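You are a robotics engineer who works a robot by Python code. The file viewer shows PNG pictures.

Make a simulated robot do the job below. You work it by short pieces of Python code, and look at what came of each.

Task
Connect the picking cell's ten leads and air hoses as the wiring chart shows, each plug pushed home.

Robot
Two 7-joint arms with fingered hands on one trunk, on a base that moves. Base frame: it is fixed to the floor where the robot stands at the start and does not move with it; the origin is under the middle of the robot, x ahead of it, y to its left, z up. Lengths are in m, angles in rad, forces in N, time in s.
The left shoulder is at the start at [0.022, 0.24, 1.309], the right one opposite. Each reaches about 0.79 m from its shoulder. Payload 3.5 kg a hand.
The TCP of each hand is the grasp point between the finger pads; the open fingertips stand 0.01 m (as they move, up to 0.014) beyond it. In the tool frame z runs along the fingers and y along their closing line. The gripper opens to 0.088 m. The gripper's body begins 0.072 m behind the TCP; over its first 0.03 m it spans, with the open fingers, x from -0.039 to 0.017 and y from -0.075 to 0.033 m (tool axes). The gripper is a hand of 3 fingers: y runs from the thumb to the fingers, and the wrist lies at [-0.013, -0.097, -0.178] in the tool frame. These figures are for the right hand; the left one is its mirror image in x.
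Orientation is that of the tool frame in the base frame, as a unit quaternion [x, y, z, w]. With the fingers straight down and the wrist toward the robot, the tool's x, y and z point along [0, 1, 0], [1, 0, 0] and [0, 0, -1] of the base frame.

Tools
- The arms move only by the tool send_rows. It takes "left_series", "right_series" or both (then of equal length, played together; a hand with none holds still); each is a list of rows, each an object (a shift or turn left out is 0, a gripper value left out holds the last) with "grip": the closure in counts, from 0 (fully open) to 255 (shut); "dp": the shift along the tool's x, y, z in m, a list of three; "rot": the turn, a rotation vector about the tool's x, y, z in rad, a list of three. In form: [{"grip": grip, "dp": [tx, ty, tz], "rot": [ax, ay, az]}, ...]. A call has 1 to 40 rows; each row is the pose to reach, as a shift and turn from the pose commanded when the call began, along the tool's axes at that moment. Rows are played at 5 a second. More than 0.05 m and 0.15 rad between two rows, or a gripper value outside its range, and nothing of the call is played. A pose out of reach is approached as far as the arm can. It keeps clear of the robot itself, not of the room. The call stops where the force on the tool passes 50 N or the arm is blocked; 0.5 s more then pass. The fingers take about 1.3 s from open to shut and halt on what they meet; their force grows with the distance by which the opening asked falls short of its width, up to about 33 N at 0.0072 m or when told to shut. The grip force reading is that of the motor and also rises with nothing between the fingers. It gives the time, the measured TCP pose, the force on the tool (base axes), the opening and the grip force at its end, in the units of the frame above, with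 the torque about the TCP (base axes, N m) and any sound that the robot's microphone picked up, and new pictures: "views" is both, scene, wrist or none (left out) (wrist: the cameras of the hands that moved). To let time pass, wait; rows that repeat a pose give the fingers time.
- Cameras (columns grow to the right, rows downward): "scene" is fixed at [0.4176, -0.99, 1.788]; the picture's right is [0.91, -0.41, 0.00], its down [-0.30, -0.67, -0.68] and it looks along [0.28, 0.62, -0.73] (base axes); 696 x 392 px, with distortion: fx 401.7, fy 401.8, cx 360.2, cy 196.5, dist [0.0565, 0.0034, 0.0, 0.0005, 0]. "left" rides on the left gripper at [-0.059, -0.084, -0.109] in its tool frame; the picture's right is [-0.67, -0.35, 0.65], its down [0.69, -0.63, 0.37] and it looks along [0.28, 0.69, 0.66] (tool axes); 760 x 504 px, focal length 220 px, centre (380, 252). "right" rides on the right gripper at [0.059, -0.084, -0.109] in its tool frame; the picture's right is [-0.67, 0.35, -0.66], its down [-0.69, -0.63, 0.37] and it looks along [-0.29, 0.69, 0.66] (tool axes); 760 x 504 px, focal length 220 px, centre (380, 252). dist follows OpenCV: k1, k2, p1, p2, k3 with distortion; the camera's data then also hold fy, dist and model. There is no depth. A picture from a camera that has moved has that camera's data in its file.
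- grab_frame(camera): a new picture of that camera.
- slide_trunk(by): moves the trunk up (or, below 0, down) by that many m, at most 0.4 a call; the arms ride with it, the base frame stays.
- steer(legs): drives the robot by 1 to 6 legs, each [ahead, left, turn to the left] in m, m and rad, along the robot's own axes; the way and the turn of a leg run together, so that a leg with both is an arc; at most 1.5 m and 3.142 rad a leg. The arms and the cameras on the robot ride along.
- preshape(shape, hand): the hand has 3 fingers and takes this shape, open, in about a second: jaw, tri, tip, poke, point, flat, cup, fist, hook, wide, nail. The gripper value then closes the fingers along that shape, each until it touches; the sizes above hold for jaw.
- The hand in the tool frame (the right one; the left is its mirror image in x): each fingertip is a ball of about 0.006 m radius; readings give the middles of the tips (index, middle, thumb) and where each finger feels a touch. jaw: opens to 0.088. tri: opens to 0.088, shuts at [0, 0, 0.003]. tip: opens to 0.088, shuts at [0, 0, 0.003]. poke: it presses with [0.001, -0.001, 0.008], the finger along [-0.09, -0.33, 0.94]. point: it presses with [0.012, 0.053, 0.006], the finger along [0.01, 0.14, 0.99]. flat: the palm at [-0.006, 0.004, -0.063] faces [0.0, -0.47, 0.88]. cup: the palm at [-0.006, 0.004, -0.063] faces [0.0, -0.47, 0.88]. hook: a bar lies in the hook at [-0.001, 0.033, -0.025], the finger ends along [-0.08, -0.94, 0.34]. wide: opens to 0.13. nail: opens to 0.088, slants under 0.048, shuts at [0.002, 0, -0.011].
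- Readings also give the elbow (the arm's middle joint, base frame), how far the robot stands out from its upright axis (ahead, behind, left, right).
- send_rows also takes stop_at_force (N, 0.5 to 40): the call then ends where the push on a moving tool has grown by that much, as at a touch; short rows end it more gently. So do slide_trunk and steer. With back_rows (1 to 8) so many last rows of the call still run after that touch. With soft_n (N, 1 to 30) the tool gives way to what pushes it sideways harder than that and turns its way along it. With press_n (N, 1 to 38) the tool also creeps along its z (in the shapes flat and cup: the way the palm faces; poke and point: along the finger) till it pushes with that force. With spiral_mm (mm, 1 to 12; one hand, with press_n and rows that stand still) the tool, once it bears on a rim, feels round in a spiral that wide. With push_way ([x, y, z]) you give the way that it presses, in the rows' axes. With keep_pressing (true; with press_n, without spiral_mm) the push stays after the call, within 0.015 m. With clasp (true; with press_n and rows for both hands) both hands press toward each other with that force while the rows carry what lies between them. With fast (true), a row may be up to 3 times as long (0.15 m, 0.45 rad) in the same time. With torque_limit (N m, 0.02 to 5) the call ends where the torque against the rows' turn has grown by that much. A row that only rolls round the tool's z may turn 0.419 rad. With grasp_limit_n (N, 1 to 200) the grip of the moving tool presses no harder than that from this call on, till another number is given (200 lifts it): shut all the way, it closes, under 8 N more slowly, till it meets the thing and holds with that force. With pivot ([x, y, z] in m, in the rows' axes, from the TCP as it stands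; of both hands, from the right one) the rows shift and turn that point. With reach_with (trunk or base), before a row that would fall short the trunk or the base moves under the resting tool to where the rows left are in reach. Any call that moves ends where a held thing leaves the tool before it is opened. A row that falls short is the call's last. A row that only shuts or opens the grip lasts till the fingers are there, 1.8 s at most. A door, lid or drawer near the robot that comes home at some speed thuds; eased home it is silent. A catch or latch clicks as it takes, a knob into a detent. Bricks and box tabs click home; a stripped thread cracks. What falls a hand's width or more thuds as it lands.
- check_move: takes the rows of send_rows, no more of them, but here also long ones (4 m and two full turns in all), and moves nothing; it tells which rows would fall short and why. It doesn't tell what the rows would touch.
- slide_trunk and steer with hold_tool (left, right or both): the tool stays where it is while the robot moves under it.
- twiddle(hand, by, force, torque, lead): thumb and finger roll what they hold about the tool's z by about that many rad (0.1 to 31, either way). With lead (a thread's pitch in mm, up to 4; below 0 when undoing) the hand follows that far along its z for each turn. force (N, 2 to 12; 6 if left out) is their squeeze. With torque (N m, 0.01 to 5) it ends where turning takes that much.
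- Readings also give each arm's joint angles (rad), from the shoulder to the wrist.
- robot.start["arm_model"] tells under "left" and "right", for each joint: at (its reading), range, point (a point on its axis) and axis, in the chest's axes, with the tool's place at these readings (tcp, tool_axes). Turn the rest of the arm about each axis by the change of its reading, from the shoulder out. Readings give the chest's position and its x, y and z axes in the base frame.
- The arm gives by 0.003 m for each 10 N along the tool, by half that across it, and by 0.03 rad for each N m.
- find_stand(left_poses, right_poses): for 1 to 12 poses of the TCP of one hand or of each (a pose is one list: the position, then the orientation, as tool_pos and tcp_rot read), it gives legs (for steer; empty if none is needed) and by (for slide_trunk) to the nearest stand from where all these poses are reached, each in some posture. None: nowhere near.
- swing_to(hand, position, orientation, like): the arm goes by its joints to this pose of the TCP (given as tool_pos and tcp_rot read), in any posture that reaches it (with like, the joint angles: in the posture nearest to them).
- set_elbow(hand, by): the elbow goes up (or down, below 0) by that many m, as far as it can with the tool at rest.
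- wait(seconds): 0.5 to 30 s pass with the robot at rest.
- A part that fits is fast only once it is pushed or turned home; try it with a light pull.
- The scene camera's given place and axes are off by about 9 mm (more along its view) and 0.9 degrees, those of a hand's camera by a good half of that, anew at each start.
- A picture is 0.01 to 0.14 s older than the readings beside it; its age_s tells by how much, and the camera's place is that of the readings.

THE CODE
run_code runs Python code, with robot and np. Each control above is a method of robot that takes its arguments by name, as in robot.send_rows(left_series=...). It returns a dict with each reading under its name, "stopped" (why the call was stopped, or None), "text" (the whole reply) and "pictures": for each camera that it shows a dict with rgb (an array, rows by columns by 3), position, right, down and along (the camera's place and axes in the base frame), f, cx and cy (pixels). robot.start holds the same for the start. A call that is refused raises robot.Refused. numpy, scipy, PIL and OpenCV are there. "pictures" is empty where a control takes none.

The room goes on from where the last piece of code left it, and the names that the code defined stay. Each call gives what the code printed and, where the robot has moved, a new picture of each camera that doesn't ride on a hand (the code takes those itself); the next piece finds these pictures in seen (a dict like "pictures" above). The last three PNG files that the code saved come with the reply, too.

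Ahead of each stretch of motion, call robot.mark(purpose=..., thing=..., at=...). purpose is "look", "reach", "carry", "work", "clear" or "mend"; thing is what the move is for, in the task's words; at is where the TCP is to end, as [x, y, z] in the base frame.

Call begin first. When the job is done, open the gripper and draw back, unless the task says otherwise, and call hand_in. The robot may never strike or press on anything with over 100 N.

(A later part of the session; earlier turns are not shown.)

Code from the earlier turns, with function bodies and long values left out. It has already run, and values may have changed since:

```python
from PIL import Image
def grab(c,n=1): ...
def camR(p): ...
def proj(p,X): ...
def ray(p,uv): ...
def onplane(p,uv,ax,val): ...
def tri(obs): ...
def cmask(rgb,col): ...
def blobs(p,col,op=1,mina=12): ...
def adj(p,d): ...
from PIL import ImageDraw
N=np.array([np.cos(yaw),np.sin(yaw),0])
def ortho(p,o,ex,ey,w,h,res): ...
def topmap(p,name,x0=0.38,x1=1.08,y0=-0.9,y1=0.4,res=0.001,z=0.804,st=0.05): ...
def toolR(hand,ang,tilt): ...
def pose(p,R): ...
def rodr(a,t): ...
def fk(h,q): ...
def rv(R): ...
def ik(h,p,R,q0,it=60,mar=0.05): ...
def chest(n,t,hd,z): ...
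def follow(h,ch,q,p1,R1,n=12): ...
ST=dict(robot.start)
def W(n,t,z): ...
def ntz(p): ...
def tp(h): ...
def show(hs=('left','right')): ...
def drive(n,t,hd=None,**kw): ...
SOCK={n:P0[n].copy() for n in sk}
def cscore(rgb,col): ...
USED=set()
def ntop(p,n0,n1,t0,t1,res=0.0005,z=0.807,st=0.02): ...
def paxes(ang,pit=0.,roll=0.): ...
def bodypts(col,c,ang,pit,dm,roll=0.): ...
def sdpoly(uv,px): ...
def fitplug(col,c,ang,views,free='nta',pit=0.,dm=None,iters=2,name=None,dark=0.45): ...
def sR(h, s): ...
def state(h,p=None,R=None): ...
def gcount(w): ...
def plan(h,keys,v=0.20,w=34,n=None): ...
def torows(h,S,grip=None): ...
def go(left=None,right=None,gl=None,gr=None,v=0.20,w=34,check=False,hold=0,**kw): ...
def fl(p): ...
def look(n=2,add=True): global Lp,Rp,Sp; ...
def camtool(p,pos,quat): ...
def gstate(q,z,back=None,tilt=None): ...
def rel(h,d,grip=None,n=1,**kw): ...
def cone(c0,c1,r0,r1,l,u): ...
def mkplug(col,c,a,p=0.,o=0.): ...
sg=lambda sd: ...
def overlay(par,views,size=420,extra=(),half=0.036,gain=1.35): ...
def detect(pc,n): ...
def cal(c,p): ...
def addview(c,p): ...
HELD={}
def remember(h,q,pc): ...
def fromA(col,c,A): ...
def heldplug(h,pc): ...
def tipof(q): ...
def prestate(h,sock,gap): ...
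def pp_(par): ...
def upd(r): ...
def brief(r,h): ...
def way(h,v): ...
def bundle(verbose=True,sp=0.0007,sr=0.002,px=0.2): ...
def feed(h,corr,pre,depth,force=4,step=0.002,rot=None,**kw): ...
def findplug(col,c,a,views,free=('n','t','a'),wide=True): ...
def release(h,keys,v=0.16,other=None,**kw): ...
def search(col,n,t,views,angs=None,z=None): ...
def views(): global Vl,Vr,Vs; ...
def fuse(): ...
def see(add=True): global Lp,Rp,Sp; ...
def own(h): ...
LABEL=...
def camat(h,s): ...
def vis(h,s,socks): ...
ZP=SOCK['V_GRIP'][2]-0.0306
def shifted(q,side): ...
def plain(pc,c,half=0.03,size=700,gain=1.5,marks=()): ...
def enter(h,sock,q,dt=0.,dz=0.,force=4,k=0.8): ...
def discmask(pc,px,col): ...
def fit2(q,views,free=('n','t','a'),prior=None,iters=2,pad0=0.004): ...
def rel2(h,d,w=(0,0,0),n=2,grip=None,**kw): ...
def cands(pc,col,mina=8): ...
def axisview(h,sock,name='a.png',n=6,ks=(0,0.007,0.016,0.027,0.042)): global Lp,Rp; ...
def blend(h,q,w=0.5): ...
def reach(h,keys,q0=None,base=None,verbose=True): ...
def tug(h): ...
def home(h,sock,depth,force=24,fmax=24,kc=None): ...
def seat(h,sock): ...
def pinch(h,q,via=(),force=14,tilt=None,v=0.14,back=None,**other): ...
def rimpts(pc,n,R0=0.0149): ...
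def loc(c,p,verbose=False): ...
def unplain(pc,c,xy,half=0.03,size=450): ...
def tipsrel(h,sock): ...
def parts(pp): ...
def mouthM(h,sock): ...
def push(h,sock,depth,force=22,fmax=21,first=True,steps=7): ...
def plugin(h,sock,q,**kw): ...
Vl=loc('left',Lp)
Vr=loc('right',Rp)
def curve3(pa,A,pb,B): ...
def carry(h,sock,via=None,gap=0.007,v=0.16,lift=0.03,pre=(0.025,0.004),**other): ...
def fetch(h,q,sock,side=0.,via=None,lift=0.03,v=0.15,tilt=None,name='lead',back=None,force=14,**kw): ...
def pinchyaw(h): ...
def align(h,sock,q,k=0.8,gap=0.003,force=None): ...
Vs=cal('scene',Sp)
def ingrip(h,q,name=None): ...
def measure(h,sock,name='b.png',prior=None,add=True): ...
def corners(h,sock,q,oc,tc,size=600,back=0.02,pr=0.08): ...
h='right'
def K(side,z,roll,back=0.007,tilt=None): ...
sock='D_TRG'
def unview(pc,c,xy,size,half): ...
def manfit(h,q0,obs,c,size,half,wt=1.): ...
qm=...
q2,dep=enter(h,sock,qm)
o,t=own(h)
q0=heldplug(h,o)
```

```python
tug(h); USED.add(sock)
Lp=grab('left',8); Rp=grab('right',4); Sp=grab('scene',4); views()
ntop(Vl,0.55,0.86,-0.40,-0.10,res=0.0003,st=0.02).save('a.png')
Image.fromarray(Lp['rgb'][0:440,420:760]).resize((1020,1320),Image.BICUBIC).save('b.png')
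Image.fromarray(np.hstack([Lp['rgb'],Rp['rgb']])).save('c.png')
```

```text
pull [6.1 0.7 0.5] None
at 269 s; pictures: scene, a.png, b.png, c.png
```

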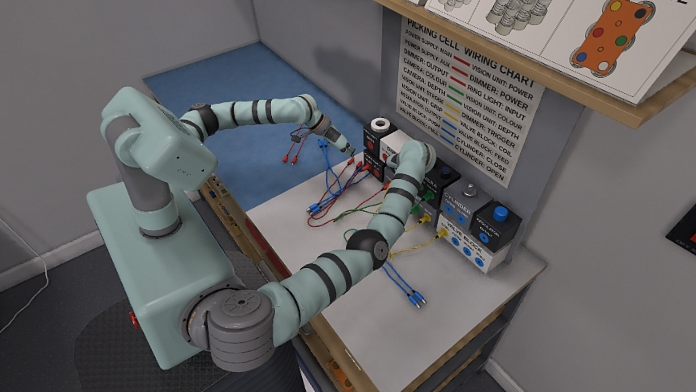

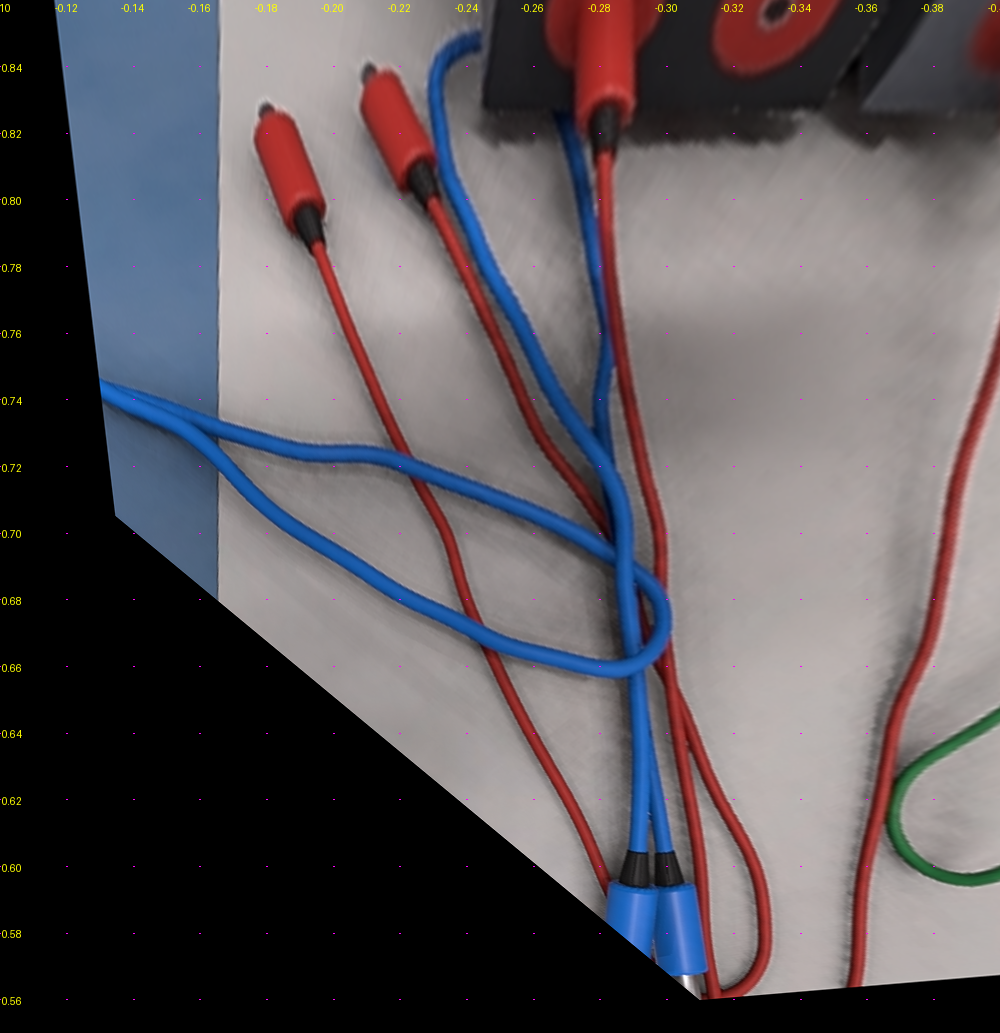

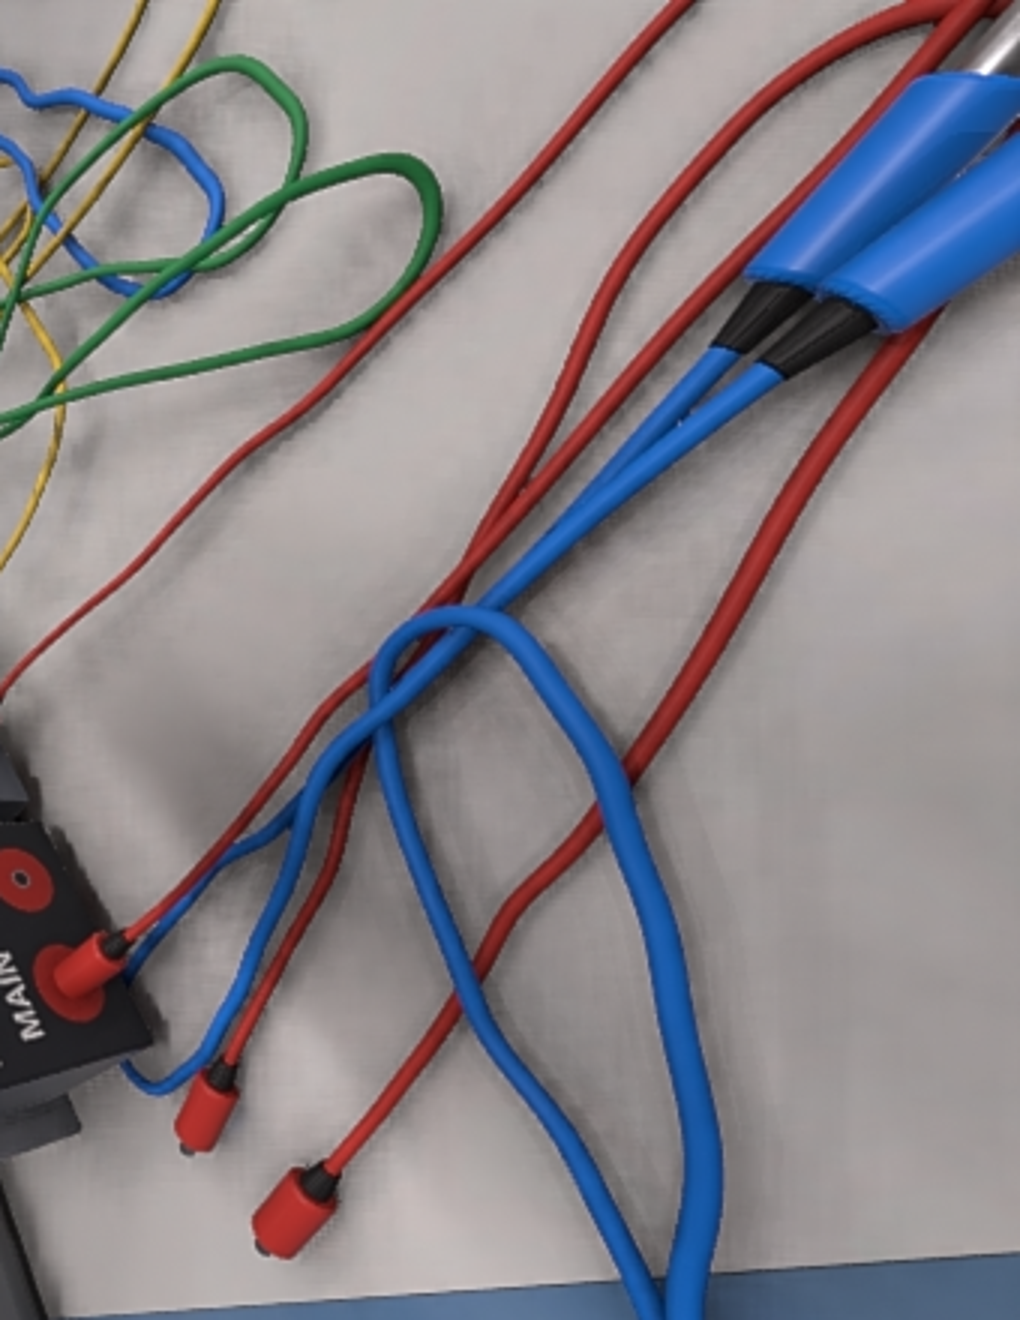

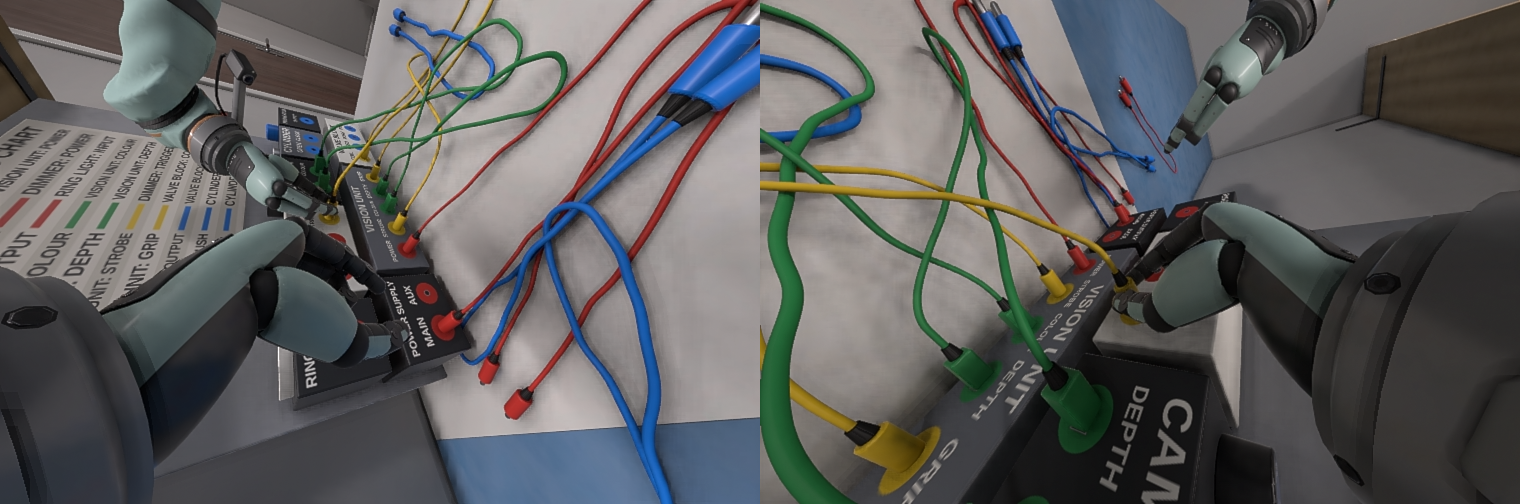

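```python
Rp=grab('right',12); Sp=grab('scene',12); Lp=grab('left',12); views(); c=W(0.68,-0.285,0.808)
Image.fromarray(np.hstack([plain(Vr,c,half=0.07,size=700),plain(Vl,c,half=0.05,size=700)])).save('a.png')
Image.fromarray(plain(Vs,W(0.69,-0.2,0.808),half=0.24,size=900)).save('b.png')
```

```text
at 269 s; pictures: a.png, b.png
```

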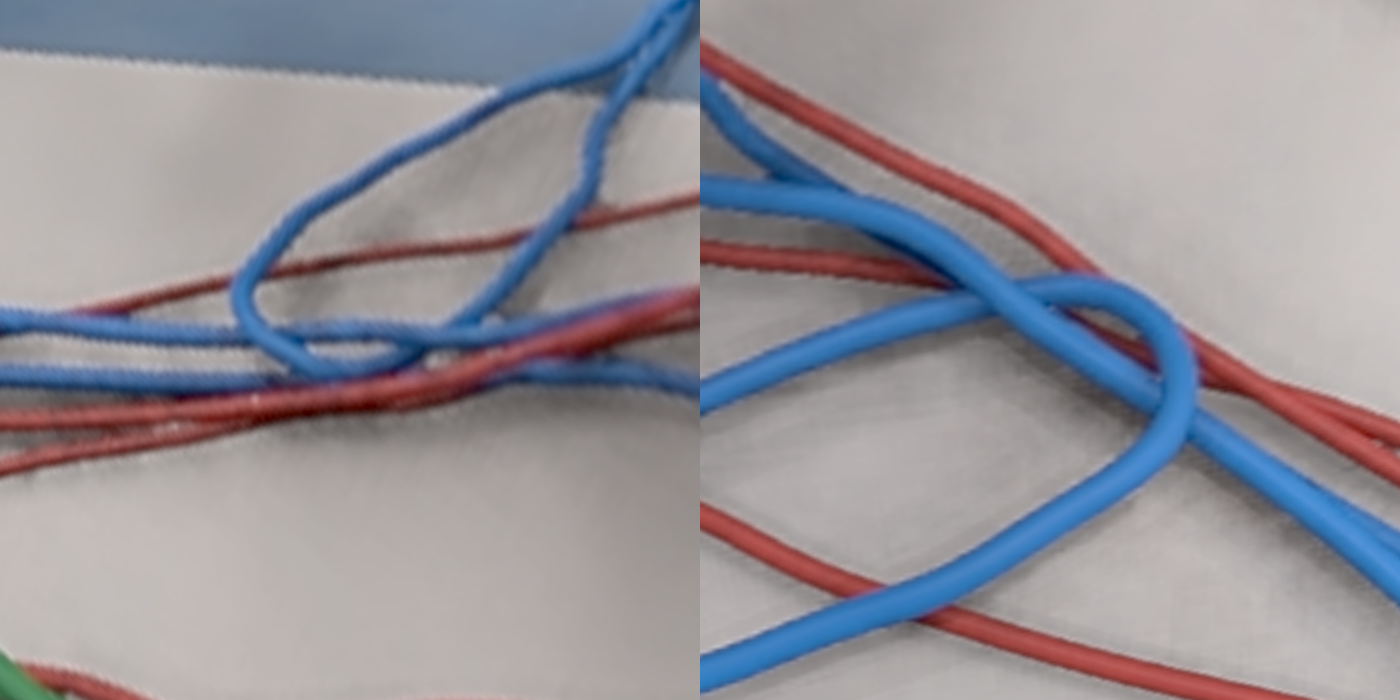

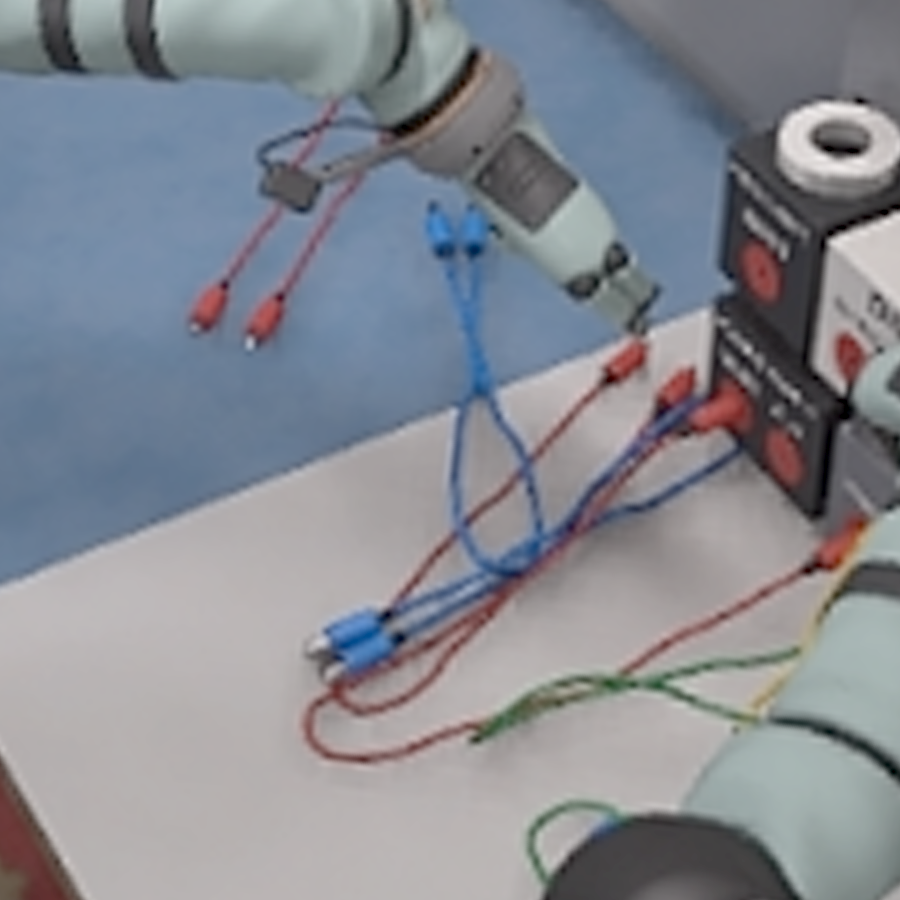

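```python
print('left B1 pick'); reach('left',[[0.76,-0.15,0.93,45,0,32],[0.772,-0.04,0.8105,67,0,32]])
for b in (-0.48,-0.60,-0.70):
    print('base',b,'left at B2'); reach('left',[[0.65,-0.28,0.95,90,0,32],[0.59,-0.29,0.90,150,0,32],[0.592,-0.29,0.8105,180,0,32]],base=b)
for b in (-0.48,-0.3):
    print('base',b,'right at B2'); reach('right',[[0.65,-0.45,0.97,-90,0,32],[0.59,-0.33,0.90,-150,0,32],[0.592,-0.305,0.8105,-180,0,32]],base=b)
for b in (-0.66,-0.72):
    print('base',b,'left sockets'); reach('left',[[0.6,-0.5,1.0,0,0,32],[0.80,-0.676,0.841,0,0,32],[0.80,-0.72,0.841,0,0,32],[0.80,-0.754,0.94,0,0,32]],base=b)
print(robot.start['arm_model']['left'])
```

```text
left B1 pick
[ 0.76 -0.15  0.93 45.    0.   32.  ] err 0.0 q [ 0.94  1.17 -0.74  1.66  1.22 -1.03  0.06] elbow [0.38 0.   1.08]
[ 0.772 -0.04   0.81  67.     0.    32.   ] err 0.0 q [ 0.79  1.02 -0.73  1.29  0.85 -0.86  0.26] elbow [ 0.38 -0.02  1.03]
base -0.48 left at B2
[ 0.65 -0.28  0.95 90.    0.   32.  ] err 0.0 q [ 1.22  0.83 -1.01  2.    1.56 -2.55  1.96] elbow [ 0.46 -0.09  1.07]
[  0.59  -0.29   0.9  150.     0.    32.  ] err 0.0 q [ 1.88  0.62 -1.96  1.61  2.42 -2.2   2.91] elbow [ 0.51 -0.2   1.22]
[  0.592  -0.29    0.81  180.      0.     32.   ] err 0.0 q [ 1.74  0.44 -2.15  1.18  2.67 -2.02  2.95] elbow [ 0.52 -0.24  1.15]
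base -0.6 left at B2
[ 0.65 -0.28  0.95 90.    0.   32.  ] err 0.1 q [ 1.02  1.17 -0.85  2.08  1.3  -2.12  1.52] elbow [ 0.39 -0.13  1.09]
[  0.59  -0.29   0.9  150.     0.    32.  ] err 0.0 q [ 1.63  1.   -1.72  1.77  2.24 -2.43  2.9 ] elbow [ 0.47 -0.2   1.18]
[  0.592  -0.29    0.81  180.      0.     32.   ] err 0.0 q [ 1.55  0.8  -1.9   1.32  2.39 -2.17  2.95] elbow [ 0.49 -0.24  1.14]
base -0.7 left at B2
[ 0.65 -0.28  0.95 90.    0.   32.  ] err 0.1 q [ 0.86  1.43 -0.76  2.02  1.17 -1.68  1.2 ] elbow [ 0.33 -0.18  1.13]
[  0.59  -0.29   0.9  150.     0.    32.  ] err 0.0 q [ 1.21  1.22 -1.24  1.78  2.08 -2.67  2.76] elbow [ 0.41 -0.23  1.13]
[  0.592  -0.29    0.81  180.      0.     32.   ] err 0.0 q [ 1.19  0.99 -1.37  1.29  2.17 -2.52  2.95] elbow [ 0.44 -0.27  1.08]
base -0.48 right at B2
[  0.65  -0.45   0.97 -90.     0.    32.  ] err 0.0 q [ 1.11 -0.28 -0.46  1.38  0.61 -2.75  1.51] elbow [ 0.42 -0.57  0.98]
[   0.59   -0.33    0.9  -150.      0.     32.  ] err 58.8 q [ 1.86 -0.32 -1.58  0.45  2.63 -2.66  2.95] elbow [ 0.43 -0.5   1.13]
[   0.592   -0.305    0.81  -180.       0.      32.   ] err 147.6 q [ 1.69 -0.32 -1.6   0.45  2.62 -2.42  2.95] elbow [ 0.43 -0.51  1.09]
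base -0.3 right at B2
[  0.65  -0.45   0.97 -90.     0.    32.  ] err 0.0 q [ 0.82 -0.01 -0.28  1.9   0.6  -2.73  1.1 ] elbow [ 0.4  -0.49  0.92]
[   0.59   -0.33    0.9  -150.      0.     32.  ] err 57.0 q [ 1.59 -0.35 -0.02  0.17  1.06 -2.81  2.91] elbow [ 0.44 -0.35  1.1 ]
[   0.592   -0.305    0.81  -180.       0.      32.   ] err 56.3 q [ 1.44 -0.35  0.91  0.29  0.08 -2.81  2.83] elbow [ 0.45 -0.38  1.05]
base -0.66 left sockets
[ 0.6 -0.5  1.   0.   0.  32. ] err 0.0 q [ 1.    1.32 -0.71  2.24  1.68 -1.03 -0.33] elbow [ 0.37 -0.16  1.12]
[ 0.8   -0.676  0.841  0.     0.    32.   ] err 0.0 q [ 1.24  0.34 -0.92  0.93  1.51 -0.85 -0.93] elbow [ 0.49 -0.41  1.03]
[ 0.8   -0.72   0.841  0.     0.    32.   ] err 0.2 q [ 1.3   0.21 -0.93  0.78  1.49 -0.81 -0.94] elbow [ 0.49 -0.45  1.03]
[ 0.8   -0.754  0.94   0.     0.    32.   ] err 0.1 q [ 1.48  0.22 -0.93  0.84  1.52 -0.98 -0.72] elbow [ 0.5  -0.46  1.09]
base -0.72 left sockets
[ 0.6 -0.5  1.   0.   0.  32. ] err 0.1 q [ 0.83  1.49 -0.59  2.19  1.9  -0.92 -0.63] elbow [ 0.32 -0.2   1.14]
[ 0.8   -0.676  0.841  0.     0.    32.   ] err 0.2 q [ 1.17  0.48 -0.88  1.05  1.58 -0.89 -0.98] elbow [ 0.48 -0.42  1.02]
[ 0.8   -0.72   0.841  0.     0.    32.   ] err 0.1 q [ 1.22  0.38 -0.91  0.97  1.53 -0.86 -0.94] elbow [ 0.49 -0.45  1.02]
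[ 0.8   -0.754  0.94   0.     0.    32.   ] err 0.1 q [ 1.39  0.4  -0.91  1.05  1.55 -1.02 -0.7 ] elbow [ 0.5  -0.46  1.07]
{'at': [0.355, -0.05533, -0.45413, 2.1375, 0.67422, -2.40908, 1.35752], 'range': [[-1.15192, 2.96706], [-0.40143, 2.56563], [-2.56563, 2.56563], [0.03491, 2.51327], [-2.86234, 2.86234], [-2.86234, 2.86234], [-3.00197, 3.00197]], 'point': [[0.0387, 0.1743, 0.001], [0.0456, 0.2413, 0.0021], [0.0751, 0.2347, -0.083], [0.1668, 0.204, -0.2725], [0.2319, 0.1569, -0.22], [0.3272, 0.0781, -0.07], [0.361, 0.078, -0.1135]], 'axis': [[0.0003, -0.9556, -0.2946], [0.9373, -0.1024, 0.3331], [-0.3269, 0.0735, 0.9422], [-0.5199, -0.8465, -0.1144], [-0.4904, 0.4054, -0.7715], [-0.9751, -0.1833, -0.1249], [-0.6142, 0.0009, 0.7892]], 'slides': [False, False, False, False, False, False, False], 'tcp': [0.4268, 0.0652, -0.2463], 'tool_axes': [[0.0001, 1.0, -0.001], [0.9999, -0.0001, 0.0156], [0.0156, -0.001, -0.9999]]}
at 269 s; pictures: none, as the robot has not moved
```

```python
ims=[]
for c in ('left','right'):
    p=robot.start['pictures'][c]; p={k:(np.array(v) if k in('position','right','down','along') else v) for k,v in p.items()}; im=Image.fromarray(p['rgb']); d=ImageDraw.Draw(im)
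    for z in (0.0,):
        X=np.array([W(0.135+0.33*np.cos(a),-0.72+0.33*np.sin(a),z) for a in np.linspace(0,6.28,60)]); ok=(X-p['position'])@p['along']>0.05
        for u,v in proj(p,X[ok]): d.ellipse([u-1.5,v-1.5,u+1.5,v+1.5],fill=(255,0,0))
    ims.append(np.array(im))
Image.fromarray(np.hstack(ims)).save('a.png')
print({k:v for k,v in ST.items() if 'stand' in k or 'out' in k or 'ahead' in k}); print([k for k in ST])
```

```text
{'stands out': [0.683, 0.254, 0.53, 0.304], "left joints allow a turn about the tool's z of": [3.84, -3.142], "right joints allow a turn about the tool's z of": [2.269, -0.175]}
['stopped', 'text', 'clock', 'left_tool_pos', 'left_tcp_rot', 'left_ft_force', 'left_ft_torque', 'left_width', 'left_gripper_force', 'left_shape', 'left_fingertips', 'left_joint angles', 'left_elbow', 'right_tool_pos', 'right_tcp_rot', 'right_ft_force', 'right_ft_torque', 'right_width', 'right_gripper_force', 'right_shape', 'right_fingertips', 'right_joint angles', 'right_elbow', 'trunk travel left (down, up)', 'robot x, y, heading', 'stands out', 'chest position', 'chest axes', 'pictures', 'arm_model', "left joints allow a turn about the tool's z of", "right joints allow a turn about the tool's z of", 'stopped in row 8 (right hand)', 'stopped in row 2 (right hand)', 'stopped in row 9 (right hand)', 'heard', 'stopped in row 7 (left hand)', 'stopped in row 8 (left hand)', 'stopped in row 6 (left hand)', 'stopped in row 7 (right hand)', 'stopped in row 9 (left hand)', 'right_touch']
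at 269 s; pictures: a.png
```

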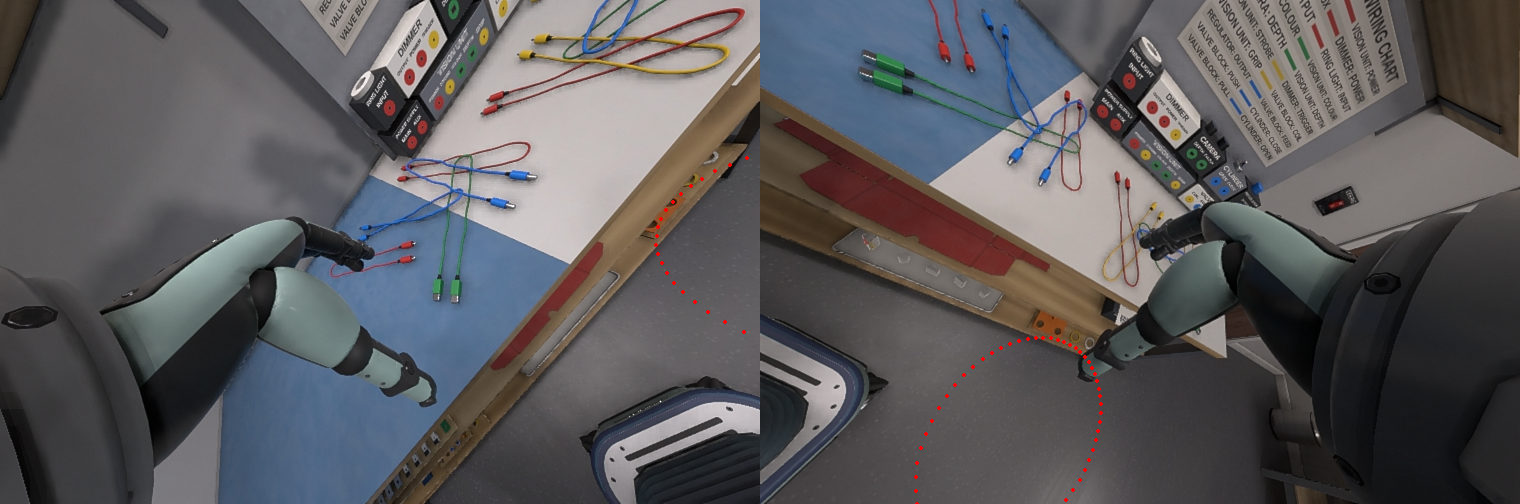

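```python
print(cands(Vs,'b'))
robot.mark(purpose='clear',thing='yellow plug in dimmer TRIGGER; left hand to the blue hose',at=fl(W(0.73,-0.68,0.97)))
r=release('right',[[0.755,-0.53,1.0,-6,0,30],[0.73,-0.68,0.97,-12,0,30]],other=dict(left=[[0.745,-0.15,0.92,42,0,31],[0.772,-0.055,0.86,67,0,32]],gl=gcount(0.024)),hold=1); print(r['stopped'],r.get('heard')); show()
see(); ntop(Vl,0.66,0.86,-0.20,0.04,res=0.0003,st=0.02).save('a.png'); Image.fromarray(np.hstack([Lp['rgb'],Rp['rgb']])).save('c.png')
```

```text
[([0.785, -0.04], 594), ([0.76, -0.098], 415), ([0.734, -0.156], 215), ([0.586, -0.294], 487), ([0.622, -0.726], 608)]
None None
left ntz [ 0.7718 -0.0539  0.8609] F [0.5 0.6 0.1] w 0.0246 gf 0.0 elb [ 0.38 -0.01  1.05] q [ 0.84  1.09 -0.72  1.41  0.93 -1.01  0.32]
right ntz [ 0.7304 -0.6811  0.9682] F [0.4 0.  0.2] w 0.0235 gf 0.2 elb [ 0.41 -0.88  1.  ] q [ 0.85  0.74 -0.25  1.7   1.58 -1.57 -0.47]
base [ 0.135 -0.48 ] 12.4 chest z 1.1456 t 274.5 stopped None
at 274 s; pictures: scene, a.png, c.png
```

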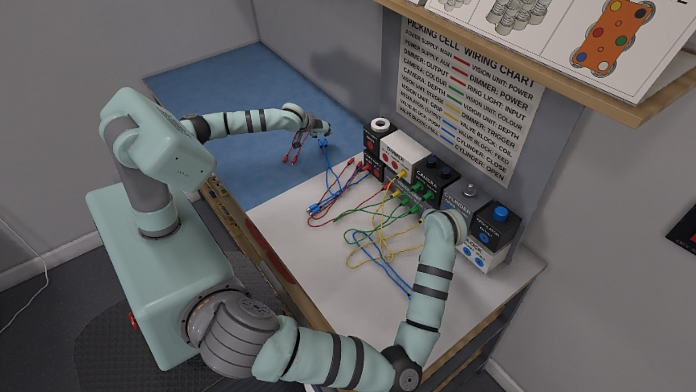

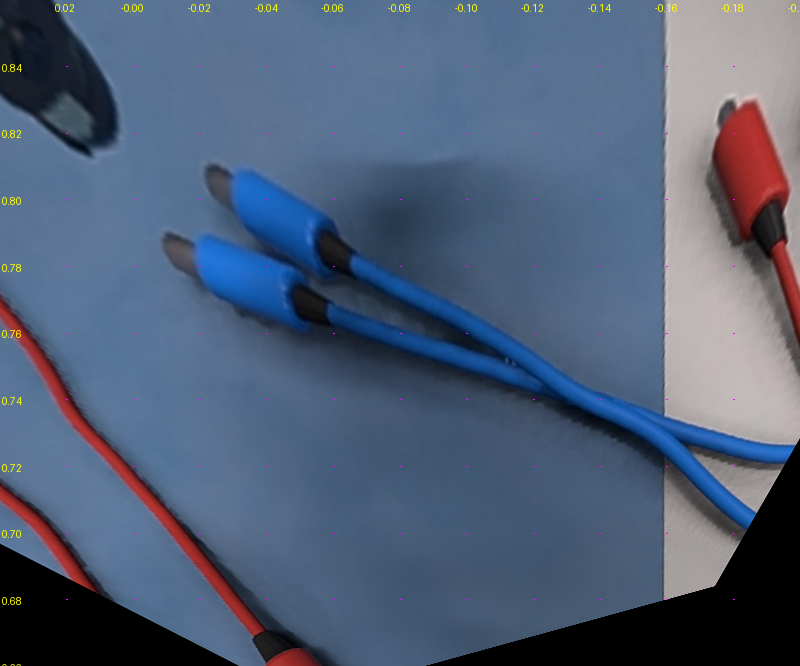

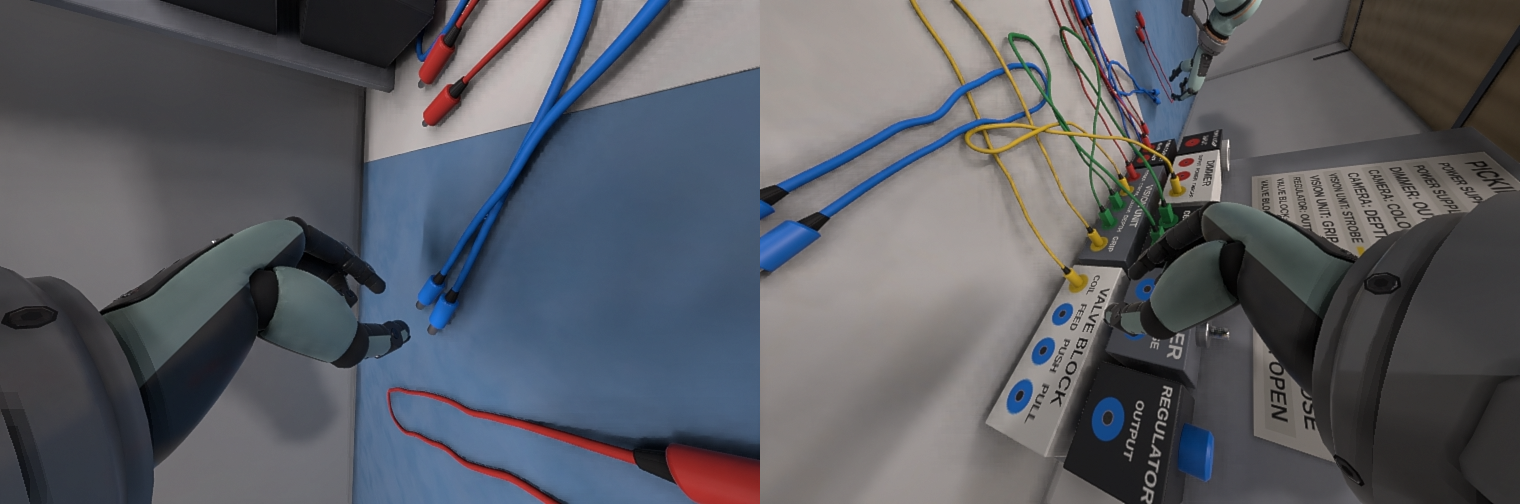

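```python
qa=fit2(mkplug('b',W(0.7935,-0.047,ZP),np.radians(58)),[Vl],pad0=0.002); qb=fit2(mkplug('b',W(0.776,-0.037,ZP),np.radians(67)),[Vl],pad0=0.002)
print(pp_(qa),pp_(qb),Vl['ns'])
Image.fromarray(np.hstack([np.array(overlay(q_,[Vl],size=600,half=0.04)) for q_ in (qa,qb)])).save('a.png'); print(ST['left_fingertips'])
```

```text
n 0.7937 t -0.0461 z 0.8060 a 59.0 p 0.0 o 0.0 rms 0.194 nv 1 n 0.7757 t -0.0369 z 0.8060 a 68.8 p 0.0 o 0.0 rms 0.195 nv 1 0
[[-0.0006, 0.0175, 0.0025], [0.0071, -0.0033, -0.0403], [0.0008, -0.0189, 0.0034]]
at 274 s; pictures: a.png
```

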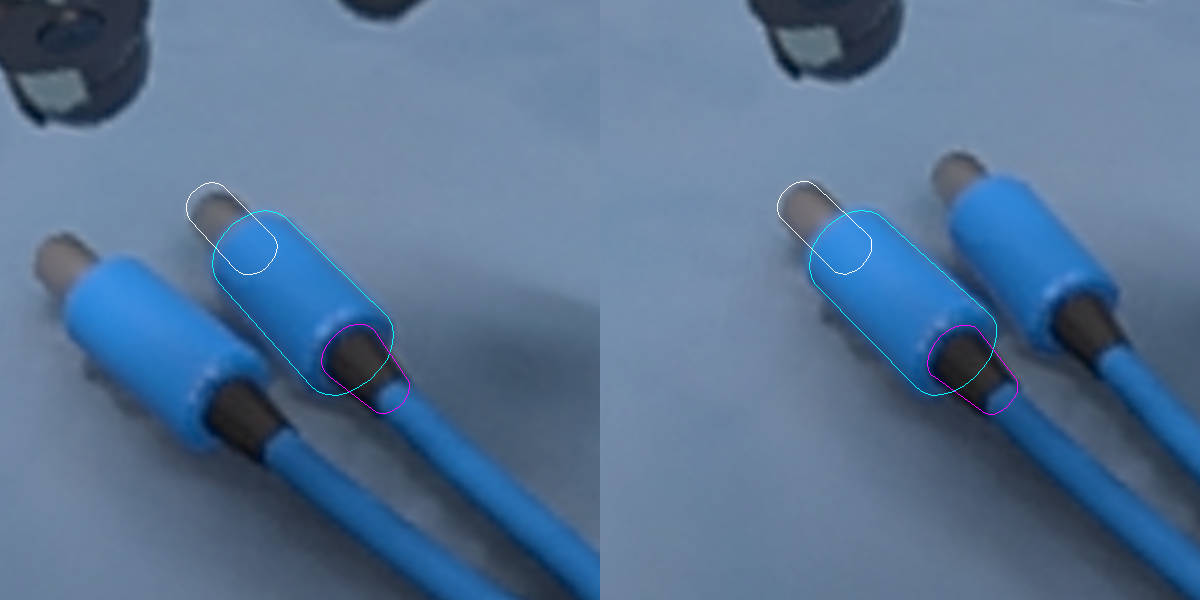

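```python
h='left'; q=qa; robot.mark(purpose='reach',thing='blue air hose plug',at=fl(q['c']))
ok=pinch(h,shifted(q,-0.008),v=0.10); print(ok)
if ok: q1=ingrip(h,q,name='a.png')
else:
    see(add=False); Image.fromarray(plain(Vl,q['c'],half=0.04)).save('a.png')
```

```text
down [ 0.798  -0.0575  0.8109 58.8464  0.0731 31.9239] [ 0.2  0.8 -0.1] None
pressed 0.8104 [0.8 0.5 1.6] [None, None, [-0.0028, -0.0205, 0.01]]
shut 10.3 [[-0.0001, 0.0113, 0.0034], [0.0001, -0.0098, 0.0026]] [[-0.0014, 0.0093, 0.0043], None, [-0.0004, -0.0057, 0.0018]] None
True
in grip n 0.8041 t -0.0562 z 0.8060 a 34.6 p 0.0 o 0.0 rms 0.833 nv 1 tool [0.0011 0.0056 0.0061]
at 278 s; pictures: scene, a.png
```

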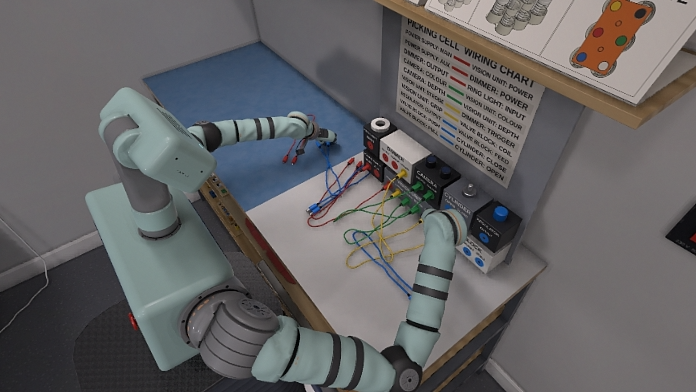

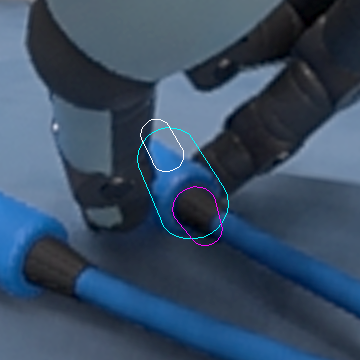

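```python
def nominal(h,q):
    p,R=tp(h); ft=np.array(ST[h+'_fingertips']); mid=p+R@((ft[0]+ft[2])/2); l=paxes(q['a'])[1]
    return mkplug(q['col'],q['c']+l*((mid-q['c'])@l),np.radians(state(h)[3]))
q1=nominal(h,q); remember(h,q1,Vl); overlay(q1,[Vl],size=500).save('a.png'); print(HELD[h]['ct'])
keys=[[0.797,-0.06,0.85,58,0,32],[0.74,-0.17,0.99,45,0,32],[0.60,-0.36,1.07,15,0,32],[0.56,-0.46,1.09,0,0,32]]
reach(h,keys)
robot.mark(purpose='carry',thing='blue air hose to the valve block',at=fl(W(0.786,-0.676,0.841)))
r=go(left=keys,v=0.16); print(r['stopped'],ntz(ST[h+'_ft_force']).round(1),ST[h+'_fingertips'][::2],r.get('heard'))
see(add=False); Image.fromarray(np.hstack([Lp['rgb'],Rp['rgb']])).save('c.png'); Image.fromarray(plain(Vs,W(0.65,-0.3,0.86),half=0.3,size=900)).save('b.png')
```

```text
[0.00388265 0.00073522 0.00777652]
[ 0.797 -0.06   0.85  58.     0.    32.   ] err 0.0 q [ 0.9   1.04 -0.77  1.24  1.07 -0.82 -0.03] elbow [ 0.39 -0.02  1.05]
[ 0.74 -0.17  0.99 45.    0.   32.  ] err 0.0 q [ 1.02  1.24 -0.72  1.78  1.32 -1.19  0.18] elbow [0.38 0.01 1.11]
[ 0.6  -0.36  1.07 15.    0.   32.  ] err 0.0 q [ 1.29  1.17 -0.74  2.28  1.62 -1.41  0.33] elbow [ 0.42 -0.02  1.15]
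[ 0.56 -0.46  1.09  0.    0.   32.  ] err 0.2 q [ 1.47  0.92 -0.82  2.25  1.68 -1.46  0.33] elbow [ 0.47 -0.09  1.16]
None [-0.2  0.5 -0.2] [[-0.0012, 0.0102, 0.0029], [0.0004, -0.0079, 0.0021]] None
at 284 s; pictures: scene, a.png, c.png, b.png
```

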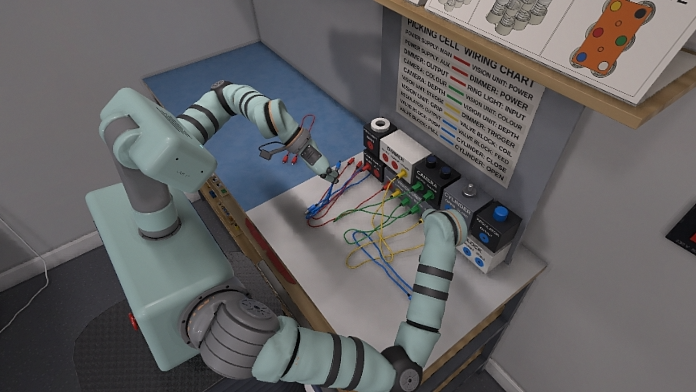

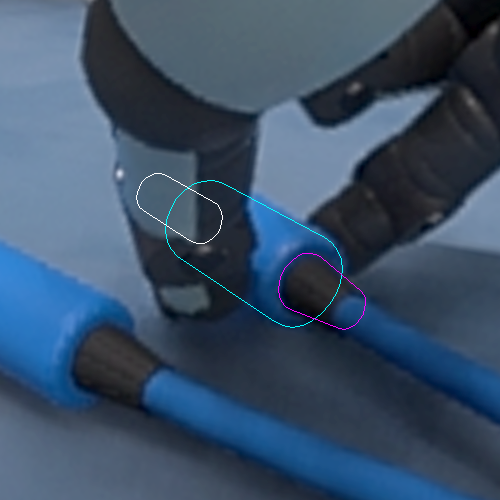

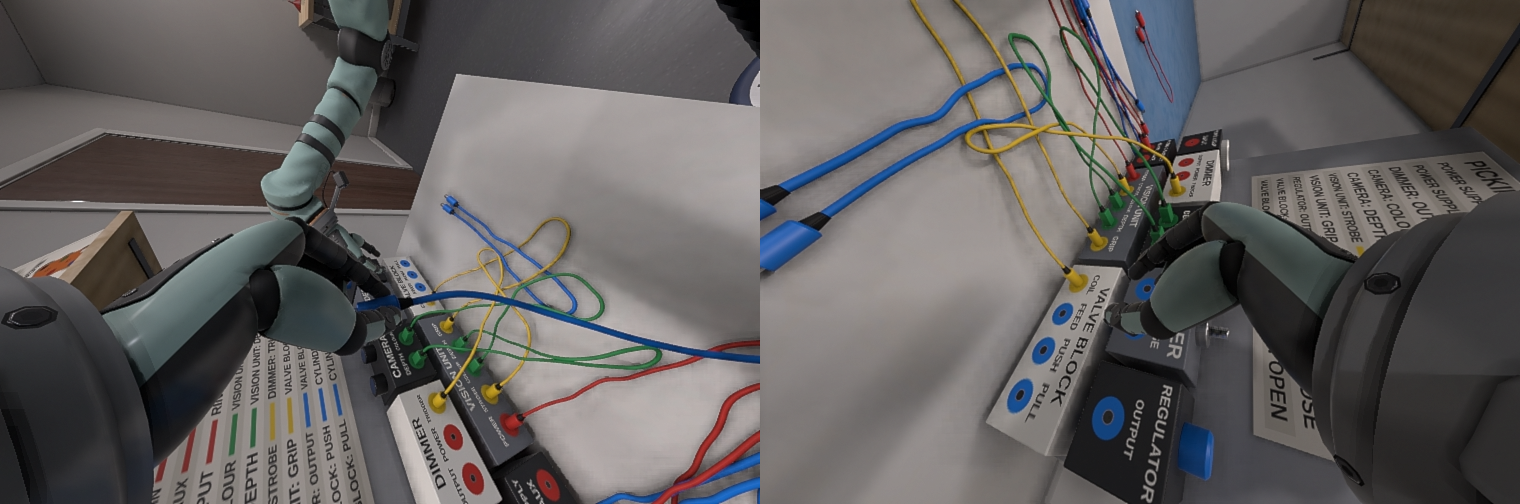

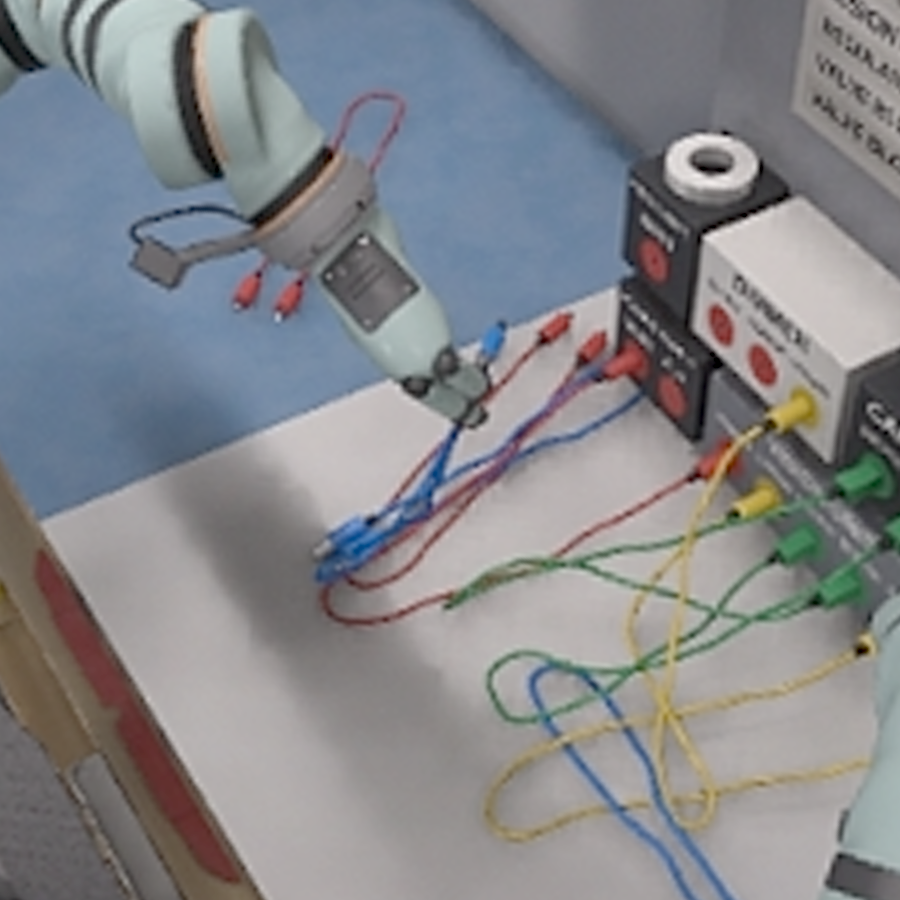

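```python
Lp=grab('left',8); views(); q0=heldplug(h,Vl); print(pp_(q0),ST['left_fingertips'],ST['left_gripper_force'],ST.get('left_touch'))
overlay(q0,[Vl,Vs],size=600,half=0.035,gain=1.8).save('a.png')
```

```text
n 0.5708 t -0.4616 z 1.0837 a 0.2 p -0.1 o 0.2 rms 0.000 nv  [[-0.0012, 0.0102, 0.0029], [0.0068, -0.0024, -0.049], [0.0004, -0.0079, 0.0021]] 6.7 [[-0.0009, 0.0065, 0.003], None, [-0.0007, -0.0067, 0.001]]
at 287 s; pictures: a.png
```

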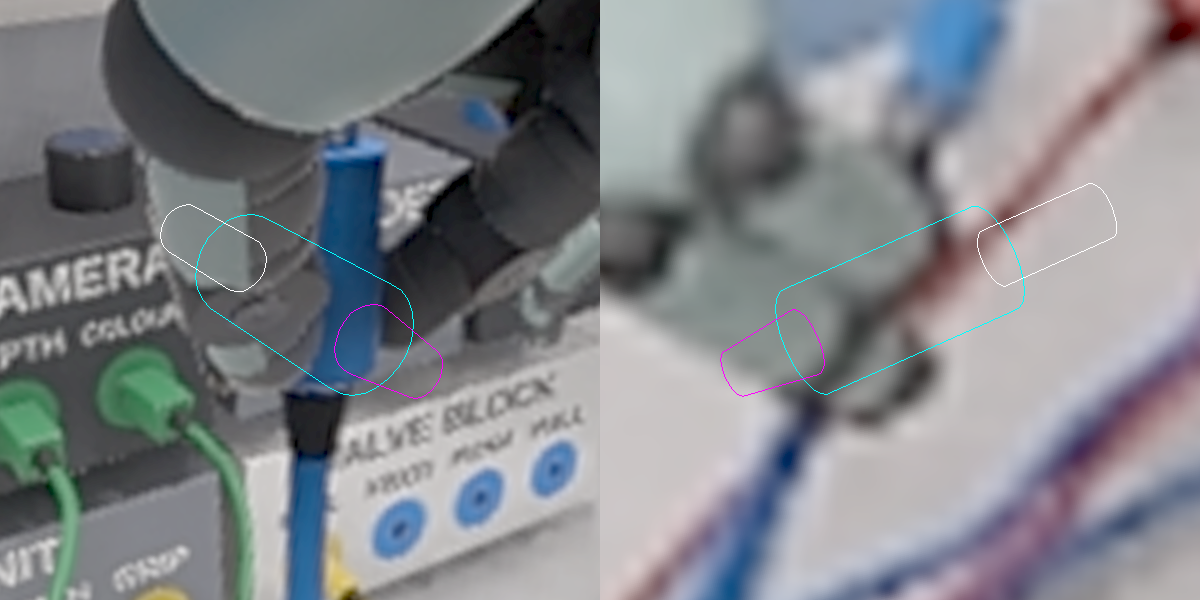

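```python
r=drive(0.135,-0.70); print(r['stopped'],r.get('heard'),ST[h+'_fingertips'][::2]); show()
see(add=False); Image.fromarray(np.hstack([Lp['rgb'],Rp['rgb']])).save('c.png'); Image.fromarray(plain(Vs,W(0.62,-0.45,0.86),half=0.3,size=900)).save('b.png')
```

```text
None None [[-0.0008, 0.0083, 0.0032], [-0.0005, -0.0088, 0.0014]]
left ntz [ 0.5626 -0.6829  1.0884] F [0.3 0.  0.3] w 0.0099 gf 6.3 elb [ 0.46 -0.31  1.16] q [ 1.48  0.93 -0.83  2.24  1.68 -1.45  0.32]
right ntz [ 0.73   -0.901   0.9679] F [ 0.5 -0.5 -0.5] w 0.0238 gf 0.1 elb [ 0.41 -1.1   1.  ] q [ 0.85  0.74 -0.25  1.7   1.58 -1.57 -0.47]
base [ 0.129 -0.703] 12.4 chest z 1.1453 t 292.5 stopped None
at 293 s; pictures: scene, c.png, b.png
```

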